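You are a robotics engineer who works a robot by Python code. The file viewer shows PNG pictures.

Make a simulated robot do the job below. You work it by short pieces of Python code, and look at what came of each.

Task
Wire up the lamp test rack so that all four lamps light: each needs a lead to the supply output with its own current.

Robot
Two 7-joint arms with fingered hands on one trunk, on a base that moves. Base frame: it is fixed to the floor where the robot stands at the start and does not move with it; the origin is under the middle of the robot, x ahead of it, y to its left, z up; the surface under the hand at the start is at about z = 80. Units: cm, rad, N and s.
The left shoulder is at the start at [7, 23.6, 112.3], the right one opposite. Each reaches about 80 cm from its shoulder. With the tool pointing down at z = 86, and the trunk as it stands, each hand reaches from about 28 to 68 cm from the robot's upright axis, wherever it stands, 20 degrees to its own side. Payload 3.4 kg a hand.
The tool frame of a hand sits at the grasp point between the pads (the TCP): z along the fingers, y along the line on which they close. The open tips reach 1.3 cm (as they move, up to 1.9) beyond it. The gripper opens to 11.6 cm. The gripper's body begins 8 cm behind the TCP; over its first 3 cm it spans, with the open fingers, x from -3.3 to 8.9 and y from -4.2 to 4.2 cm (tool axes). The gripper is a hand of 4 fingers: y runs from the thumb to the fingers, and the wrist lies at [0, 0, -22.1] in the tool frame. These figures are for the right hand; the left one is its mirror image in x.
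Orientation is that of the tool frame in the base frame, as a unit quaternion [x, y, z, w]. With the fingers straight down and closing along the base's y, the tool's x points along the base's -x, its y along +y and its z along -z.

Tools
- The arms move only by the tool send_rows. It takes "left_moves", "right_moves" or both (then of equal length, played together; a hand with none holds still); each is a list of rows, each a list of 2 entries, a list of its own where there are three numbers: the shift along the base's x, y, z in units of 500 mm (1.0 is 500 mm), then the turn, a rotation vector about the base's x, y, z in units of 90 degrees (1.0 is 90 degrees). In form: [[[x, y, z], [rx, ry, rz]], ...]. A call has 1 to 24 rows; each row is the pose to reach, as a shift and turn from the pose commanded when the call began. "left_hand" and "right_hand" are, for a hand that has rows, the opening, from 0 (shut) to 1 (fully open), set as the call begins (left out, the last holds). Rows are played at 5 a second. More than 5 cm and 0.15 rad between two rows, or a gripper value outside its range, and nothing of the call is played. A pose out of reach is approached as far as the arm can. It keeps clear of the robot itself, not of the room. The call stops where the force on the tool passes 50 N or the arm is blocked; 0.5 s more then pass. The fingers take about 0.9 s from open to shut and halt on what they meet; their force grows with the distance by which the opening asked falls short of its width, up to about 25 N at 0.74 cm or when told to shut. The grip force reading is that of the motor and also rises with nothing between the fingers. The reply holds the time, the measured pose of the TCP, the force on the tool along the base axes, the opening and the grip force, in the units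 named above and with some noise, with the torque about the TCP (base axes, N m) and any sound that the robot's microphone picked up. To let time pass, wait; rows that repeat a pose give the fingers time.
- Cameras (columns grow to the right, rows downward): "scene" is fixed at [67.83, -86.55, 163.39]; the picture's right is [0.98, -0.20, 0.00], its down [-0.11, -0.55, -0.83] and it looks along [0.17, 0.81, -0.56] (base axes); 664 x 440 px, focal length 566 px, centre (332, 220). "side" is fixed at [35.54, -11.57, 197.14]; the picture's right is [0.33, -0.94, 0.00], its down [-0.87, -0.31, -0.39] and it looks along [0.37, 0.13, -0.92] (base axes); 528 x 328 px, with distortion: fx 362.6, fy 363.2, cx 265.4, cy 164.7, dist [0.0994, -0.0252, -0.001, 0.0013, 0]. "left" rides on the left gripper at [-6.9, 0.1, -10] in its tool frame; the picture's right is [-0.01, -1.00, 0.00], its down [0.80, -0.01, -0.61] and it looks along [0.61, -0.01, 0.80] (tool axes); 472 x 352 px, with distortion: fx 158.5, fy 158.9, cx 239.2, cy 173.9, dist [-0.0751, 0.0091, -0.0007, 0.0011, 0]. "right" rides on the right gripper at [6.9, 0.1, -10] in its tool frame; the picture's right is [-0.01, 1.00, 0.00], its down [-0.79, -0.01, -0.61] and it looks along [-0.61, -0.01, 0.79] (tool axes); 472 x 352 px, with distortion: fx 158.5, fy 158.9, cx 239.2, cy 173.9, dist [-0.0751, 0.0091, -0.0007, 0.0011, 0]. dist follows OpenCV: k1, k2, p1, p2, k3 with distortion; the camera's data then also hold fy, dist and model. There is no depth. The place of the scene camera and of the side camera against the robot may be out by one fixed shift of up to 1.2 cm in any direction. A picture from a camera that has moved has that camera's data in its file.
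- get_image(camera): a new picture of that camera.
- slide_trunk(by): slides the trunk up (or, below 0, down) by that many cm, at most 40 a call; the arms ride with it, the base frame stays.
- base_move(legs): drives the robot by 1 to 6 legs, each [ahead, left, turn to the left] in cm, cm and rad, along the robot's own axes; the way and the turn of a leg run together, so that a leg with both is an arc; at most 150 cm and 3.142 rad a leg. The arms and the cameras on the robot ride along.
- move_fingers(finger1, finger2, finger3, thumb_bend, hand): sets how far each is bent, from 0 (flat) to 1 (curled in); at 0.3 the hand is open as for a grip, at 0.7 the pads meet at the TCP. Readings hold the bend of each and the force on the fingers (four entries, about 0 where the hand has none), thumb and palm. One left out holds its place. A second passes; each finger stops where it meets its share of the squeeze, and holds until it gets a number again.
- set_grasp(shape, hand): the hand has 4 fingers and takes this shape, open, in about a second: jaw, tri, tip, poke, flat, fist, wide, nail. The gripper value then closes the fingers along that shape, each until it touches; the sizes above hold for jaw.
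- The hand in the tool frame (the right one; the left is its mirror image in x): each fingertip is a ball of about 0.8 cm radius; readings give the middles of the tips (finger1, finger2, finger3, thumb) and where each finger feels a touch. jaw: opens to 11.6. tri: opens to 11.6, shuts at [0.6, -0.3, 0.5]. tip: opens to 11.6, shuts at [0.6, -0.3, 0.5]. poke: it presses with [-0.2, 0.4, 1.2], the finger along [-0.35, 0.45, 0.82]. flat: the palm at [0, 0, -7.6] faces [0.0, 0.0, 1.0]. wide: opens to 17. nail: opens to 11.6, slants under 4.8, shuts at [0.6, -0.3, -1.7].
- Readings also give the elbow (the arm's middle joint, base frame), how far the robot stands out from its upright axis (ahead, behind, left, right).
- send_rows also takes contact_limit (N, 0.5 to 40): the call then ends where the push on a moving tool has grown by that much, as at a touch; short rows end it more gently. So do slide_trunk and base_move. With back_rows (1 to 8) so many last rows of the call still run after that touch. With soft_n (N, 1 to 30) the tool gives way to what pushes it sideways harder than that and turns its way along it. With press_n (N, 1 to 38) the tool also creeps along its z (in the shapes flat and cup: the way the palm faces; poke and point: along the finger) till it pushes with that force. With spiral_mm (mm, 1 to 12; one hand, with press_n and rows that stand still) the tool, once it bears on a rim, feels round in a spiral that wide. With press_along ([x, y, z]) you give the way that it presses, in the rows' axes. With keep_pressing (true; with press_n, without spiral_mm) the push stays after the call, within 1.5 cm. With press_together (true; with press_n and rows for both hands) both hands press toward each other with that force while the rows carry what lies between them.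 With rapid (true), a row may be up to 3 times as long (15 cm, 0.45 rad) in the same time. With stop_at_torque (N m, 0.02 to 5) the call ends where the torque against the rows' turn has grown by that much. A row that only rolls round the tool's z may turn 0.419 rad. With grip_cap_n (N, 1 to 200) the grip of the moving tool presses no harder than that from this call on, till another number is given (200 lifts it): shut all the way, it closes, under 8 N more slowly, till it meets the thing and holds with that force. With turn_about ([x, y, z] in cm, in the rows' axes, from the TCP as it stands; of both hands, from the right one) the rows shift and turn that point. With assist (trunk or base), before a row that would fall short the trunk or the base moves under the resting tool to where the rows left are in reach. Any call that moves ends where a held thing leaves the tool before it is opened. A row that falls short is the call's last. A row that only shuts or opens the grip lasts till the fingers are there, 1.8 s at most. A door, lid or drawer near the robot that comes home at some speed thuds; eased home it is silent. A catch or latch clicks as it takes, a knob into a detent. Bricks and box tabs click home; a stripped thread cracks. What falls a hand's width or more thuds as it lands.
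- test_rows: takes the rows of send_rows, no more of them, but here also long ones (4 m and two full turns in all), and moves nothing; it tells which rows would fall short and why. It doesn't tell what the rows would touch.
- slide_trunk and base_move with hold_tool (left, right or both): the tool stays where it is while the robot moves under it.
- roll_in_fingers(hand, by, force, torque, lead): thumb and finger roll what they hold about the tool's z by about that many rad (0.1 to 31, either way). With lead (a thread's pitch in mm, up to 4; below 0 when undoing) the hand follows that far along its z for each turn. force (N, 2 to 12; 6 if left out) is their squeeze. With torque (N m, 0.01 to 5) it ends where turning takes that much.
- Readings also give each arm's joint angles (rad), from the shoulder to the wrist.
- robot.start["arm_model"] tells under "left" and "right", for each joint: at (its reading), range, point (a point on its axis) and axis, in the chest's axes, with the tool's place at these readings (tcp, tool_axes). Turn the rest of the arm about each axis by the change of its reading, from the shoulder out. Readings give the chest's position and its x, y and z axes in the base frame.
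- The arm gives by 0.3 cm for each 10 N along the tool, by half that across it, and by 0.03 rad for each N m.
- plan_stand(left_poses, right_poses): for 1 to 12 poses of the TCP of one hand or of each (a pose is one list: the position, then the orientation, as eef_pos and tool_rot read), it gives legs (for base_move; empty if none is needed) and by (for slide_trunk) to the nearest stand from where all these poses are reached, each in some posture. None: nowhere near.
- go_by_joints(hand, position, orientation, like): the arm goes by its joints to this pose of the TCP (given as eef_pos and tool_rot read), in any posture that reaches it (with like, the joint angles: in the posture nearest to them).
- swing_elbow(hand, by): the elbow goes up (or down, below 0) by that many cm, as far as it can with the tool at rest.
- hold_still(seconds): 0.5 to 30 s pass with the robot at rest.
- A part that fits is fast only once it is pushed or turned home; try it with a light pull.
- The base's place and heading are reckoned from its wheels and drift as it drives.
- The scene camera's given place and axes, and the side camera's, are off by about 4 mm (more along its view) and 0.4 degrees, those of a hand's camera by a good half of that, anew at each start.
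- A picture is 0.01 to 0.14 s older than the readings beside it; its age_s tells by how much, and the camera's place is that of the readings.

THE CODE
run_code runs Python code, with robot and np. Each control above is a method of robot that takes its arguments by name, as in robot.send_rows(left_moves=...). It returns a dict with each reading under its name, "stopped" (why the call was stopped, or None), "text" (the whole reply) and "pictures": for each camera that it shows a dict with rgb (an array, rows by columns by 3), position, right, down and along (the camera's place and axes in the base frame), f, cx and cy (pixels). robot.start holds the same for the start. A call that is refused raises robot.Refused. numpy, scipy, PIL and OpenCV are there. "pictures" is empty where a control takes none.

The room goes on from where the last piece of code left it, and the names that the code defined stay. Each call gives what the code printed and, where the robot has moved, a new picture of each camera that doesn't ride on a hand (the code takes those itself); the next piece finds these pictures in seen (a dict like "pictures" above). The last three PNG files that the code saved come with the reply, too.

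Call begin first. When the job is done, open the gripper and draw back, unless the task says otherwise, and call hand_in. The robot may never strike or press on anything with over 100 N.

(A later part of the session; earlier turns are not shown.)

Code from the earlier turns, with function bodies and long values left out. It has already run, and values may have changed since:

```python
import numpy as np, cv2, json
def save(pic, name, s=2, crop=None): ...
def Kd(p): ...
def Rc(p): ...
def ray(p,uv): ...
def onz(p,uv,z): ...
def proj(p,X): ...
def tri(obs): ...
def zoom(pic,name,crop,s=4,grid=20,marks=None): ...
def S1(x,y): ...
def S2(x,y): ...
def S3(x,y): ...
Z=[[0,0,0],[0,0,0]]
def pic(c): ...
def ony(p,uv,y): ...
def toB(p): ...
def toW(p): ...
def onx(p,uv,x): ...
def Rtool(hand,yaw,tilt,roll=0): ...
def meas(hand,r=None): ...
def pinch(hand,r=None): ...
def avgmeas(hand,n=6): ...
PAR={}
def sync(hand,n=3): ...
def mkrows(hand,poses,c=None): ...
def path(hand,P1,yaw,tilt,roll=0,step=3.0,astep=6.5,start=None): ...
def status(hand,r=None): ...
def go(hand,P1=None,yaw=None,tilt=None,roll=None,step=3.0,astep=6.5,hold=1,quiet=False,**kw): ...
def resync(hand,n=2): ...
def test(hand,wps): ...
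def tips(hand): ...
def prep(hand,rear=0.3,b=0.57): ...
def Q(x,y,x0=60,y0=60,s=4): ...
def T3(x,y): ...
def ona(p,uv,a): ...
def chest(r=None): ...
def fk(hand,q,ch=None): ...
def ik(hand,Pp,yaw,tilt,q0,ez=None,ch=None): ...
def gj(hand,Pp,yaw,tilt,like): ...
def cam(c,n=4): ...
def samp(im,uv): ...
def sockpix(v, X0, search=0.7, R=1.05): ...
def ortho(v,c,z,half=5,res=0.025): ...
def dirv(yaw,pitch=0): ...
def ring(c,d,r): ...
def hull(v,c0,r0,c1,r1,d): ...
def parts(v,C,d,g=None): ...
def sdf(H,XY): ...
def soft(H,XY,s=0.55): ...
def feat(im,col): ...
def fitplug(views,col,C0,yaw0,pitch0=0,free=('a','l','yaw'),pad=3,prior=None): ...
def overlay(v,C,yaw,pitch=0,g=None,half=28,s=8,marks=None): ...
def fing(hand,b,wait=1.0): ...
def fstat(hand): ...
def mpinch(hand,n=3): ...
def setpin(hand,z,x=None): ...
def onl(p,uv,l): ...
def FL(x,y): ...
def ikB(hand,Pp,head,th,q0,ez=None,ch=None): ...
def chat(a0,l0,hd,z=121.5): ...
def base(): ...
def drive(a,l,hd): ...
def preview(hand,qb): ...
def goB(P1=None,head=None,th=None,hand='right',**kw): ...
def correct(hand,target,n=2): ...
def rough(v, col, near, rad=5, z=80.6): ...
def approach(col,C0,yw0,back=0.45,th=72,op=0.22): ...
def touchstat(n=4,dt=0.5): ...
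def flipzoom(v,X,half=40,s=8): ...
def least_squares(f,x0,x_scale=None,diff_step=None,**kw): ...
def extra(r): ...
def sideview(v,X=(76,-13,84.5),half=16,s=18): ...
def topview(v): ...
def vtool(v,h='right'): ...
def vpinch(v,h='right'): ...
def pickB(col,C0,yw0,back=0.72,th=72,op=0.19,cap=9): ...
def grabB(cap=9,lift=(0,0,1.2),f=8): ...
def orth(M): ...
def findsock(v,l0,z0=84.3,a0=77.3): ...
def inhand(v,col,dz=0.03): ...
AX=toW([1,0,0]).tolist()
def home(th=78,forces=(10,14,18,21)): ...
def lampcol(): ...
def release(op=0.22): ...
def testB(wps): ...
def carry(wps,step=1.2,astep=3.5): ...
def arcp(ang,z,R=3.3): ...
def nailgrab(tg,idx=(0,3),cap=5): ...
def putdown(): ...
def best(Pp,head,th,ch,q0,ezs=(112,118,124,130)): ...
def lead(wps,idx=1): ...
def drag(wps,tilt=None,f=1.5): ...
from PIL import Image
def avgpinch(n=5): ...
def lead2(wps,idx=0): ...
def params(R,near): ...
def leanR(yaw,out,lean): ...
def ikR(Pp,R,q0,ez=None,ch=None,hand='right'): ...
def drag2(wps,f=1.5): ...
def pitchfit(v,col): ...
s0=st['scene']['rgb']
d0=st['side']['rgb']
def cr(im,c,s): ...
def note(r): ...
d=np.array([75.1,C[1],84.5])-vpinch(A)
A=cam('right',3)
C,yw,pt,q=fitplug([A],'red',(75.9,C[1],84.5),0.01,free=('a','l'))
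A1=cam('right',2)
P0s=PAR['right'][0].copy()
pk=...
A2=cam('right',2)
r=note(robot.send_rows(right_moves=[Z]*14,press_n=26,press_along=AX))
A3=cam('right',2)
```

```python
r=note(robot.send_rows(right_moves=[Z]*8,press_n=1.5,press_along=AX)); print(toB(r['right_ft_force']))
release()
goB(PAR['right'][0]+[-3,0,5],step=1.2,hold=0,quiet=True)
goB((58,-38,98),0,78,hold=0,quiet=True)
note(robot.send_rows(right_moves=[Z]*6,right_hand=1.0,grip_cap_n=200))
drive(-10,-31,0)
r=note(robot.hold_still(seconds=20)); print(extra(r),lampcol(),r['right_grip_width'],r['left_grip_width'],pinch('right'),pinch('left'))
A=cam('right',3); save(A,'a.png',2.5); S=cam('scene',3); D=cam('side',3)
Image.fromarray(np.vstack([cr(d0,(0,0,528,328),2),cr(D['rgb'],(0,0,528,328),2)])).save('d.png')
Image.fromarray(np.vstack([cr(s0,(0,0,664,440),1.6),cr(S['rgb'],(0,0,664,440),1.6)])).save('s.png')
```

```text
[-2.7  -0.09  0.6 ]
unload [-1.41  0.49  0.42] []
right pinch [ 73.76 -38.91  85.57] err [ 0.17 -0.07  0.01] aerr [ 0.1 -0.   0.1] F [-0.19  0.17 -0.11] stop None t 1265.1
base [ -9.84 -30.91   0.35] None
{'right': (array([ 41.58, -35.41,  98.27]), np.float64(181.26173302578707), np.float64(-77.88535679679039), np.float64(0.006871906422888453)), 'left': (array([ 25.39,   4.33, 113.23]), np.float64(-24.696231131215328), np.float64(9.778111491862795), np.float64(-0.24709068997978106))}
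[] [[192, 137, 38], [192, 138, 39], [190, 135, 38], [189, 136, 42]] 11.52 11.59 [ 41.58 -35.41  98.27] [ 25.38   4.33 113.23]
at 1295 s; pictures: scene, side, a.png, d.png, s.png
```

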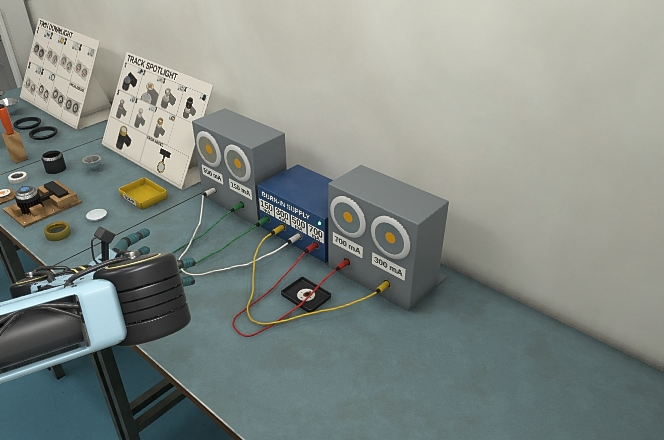

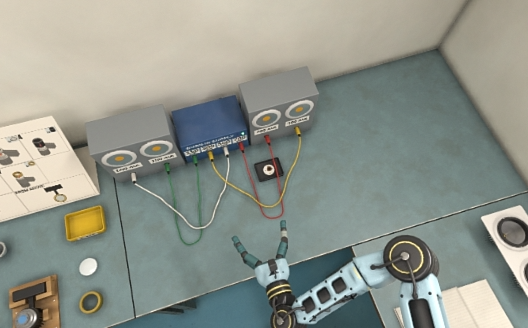

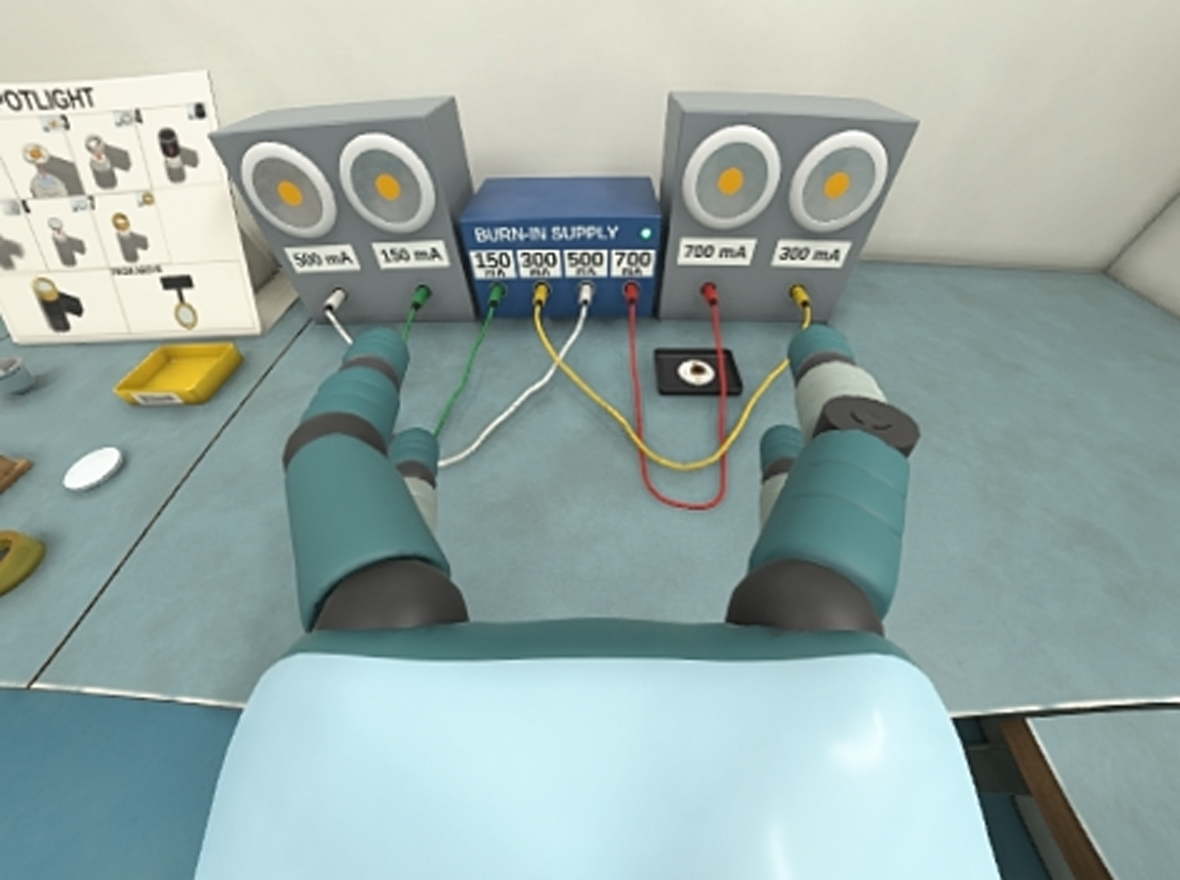

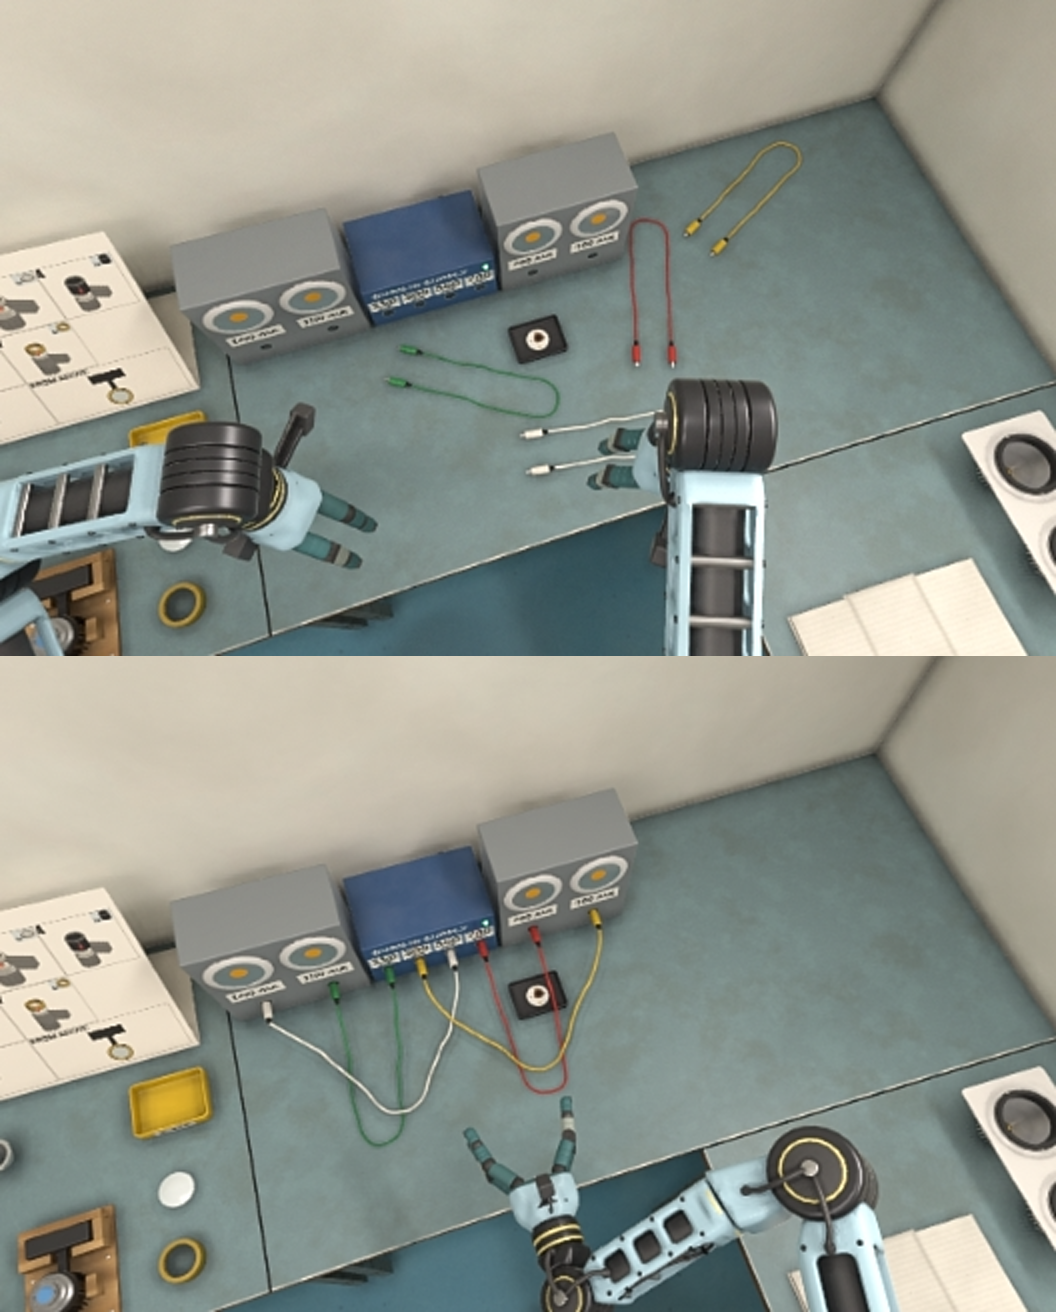

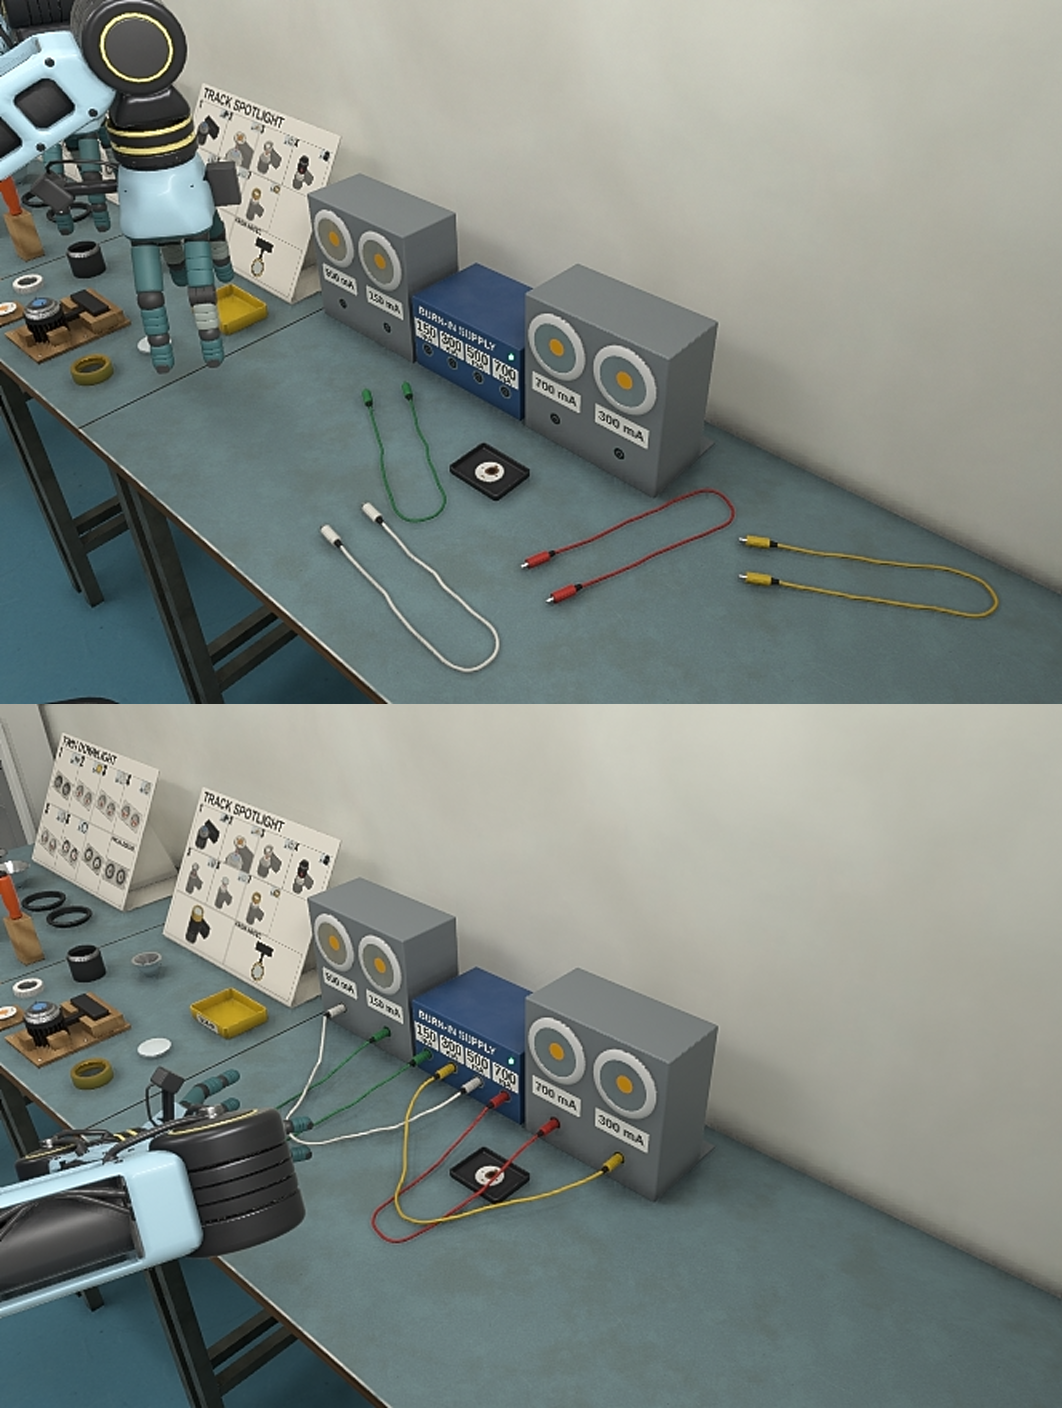

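Request:
hand_in()

```text
Handed in.
```

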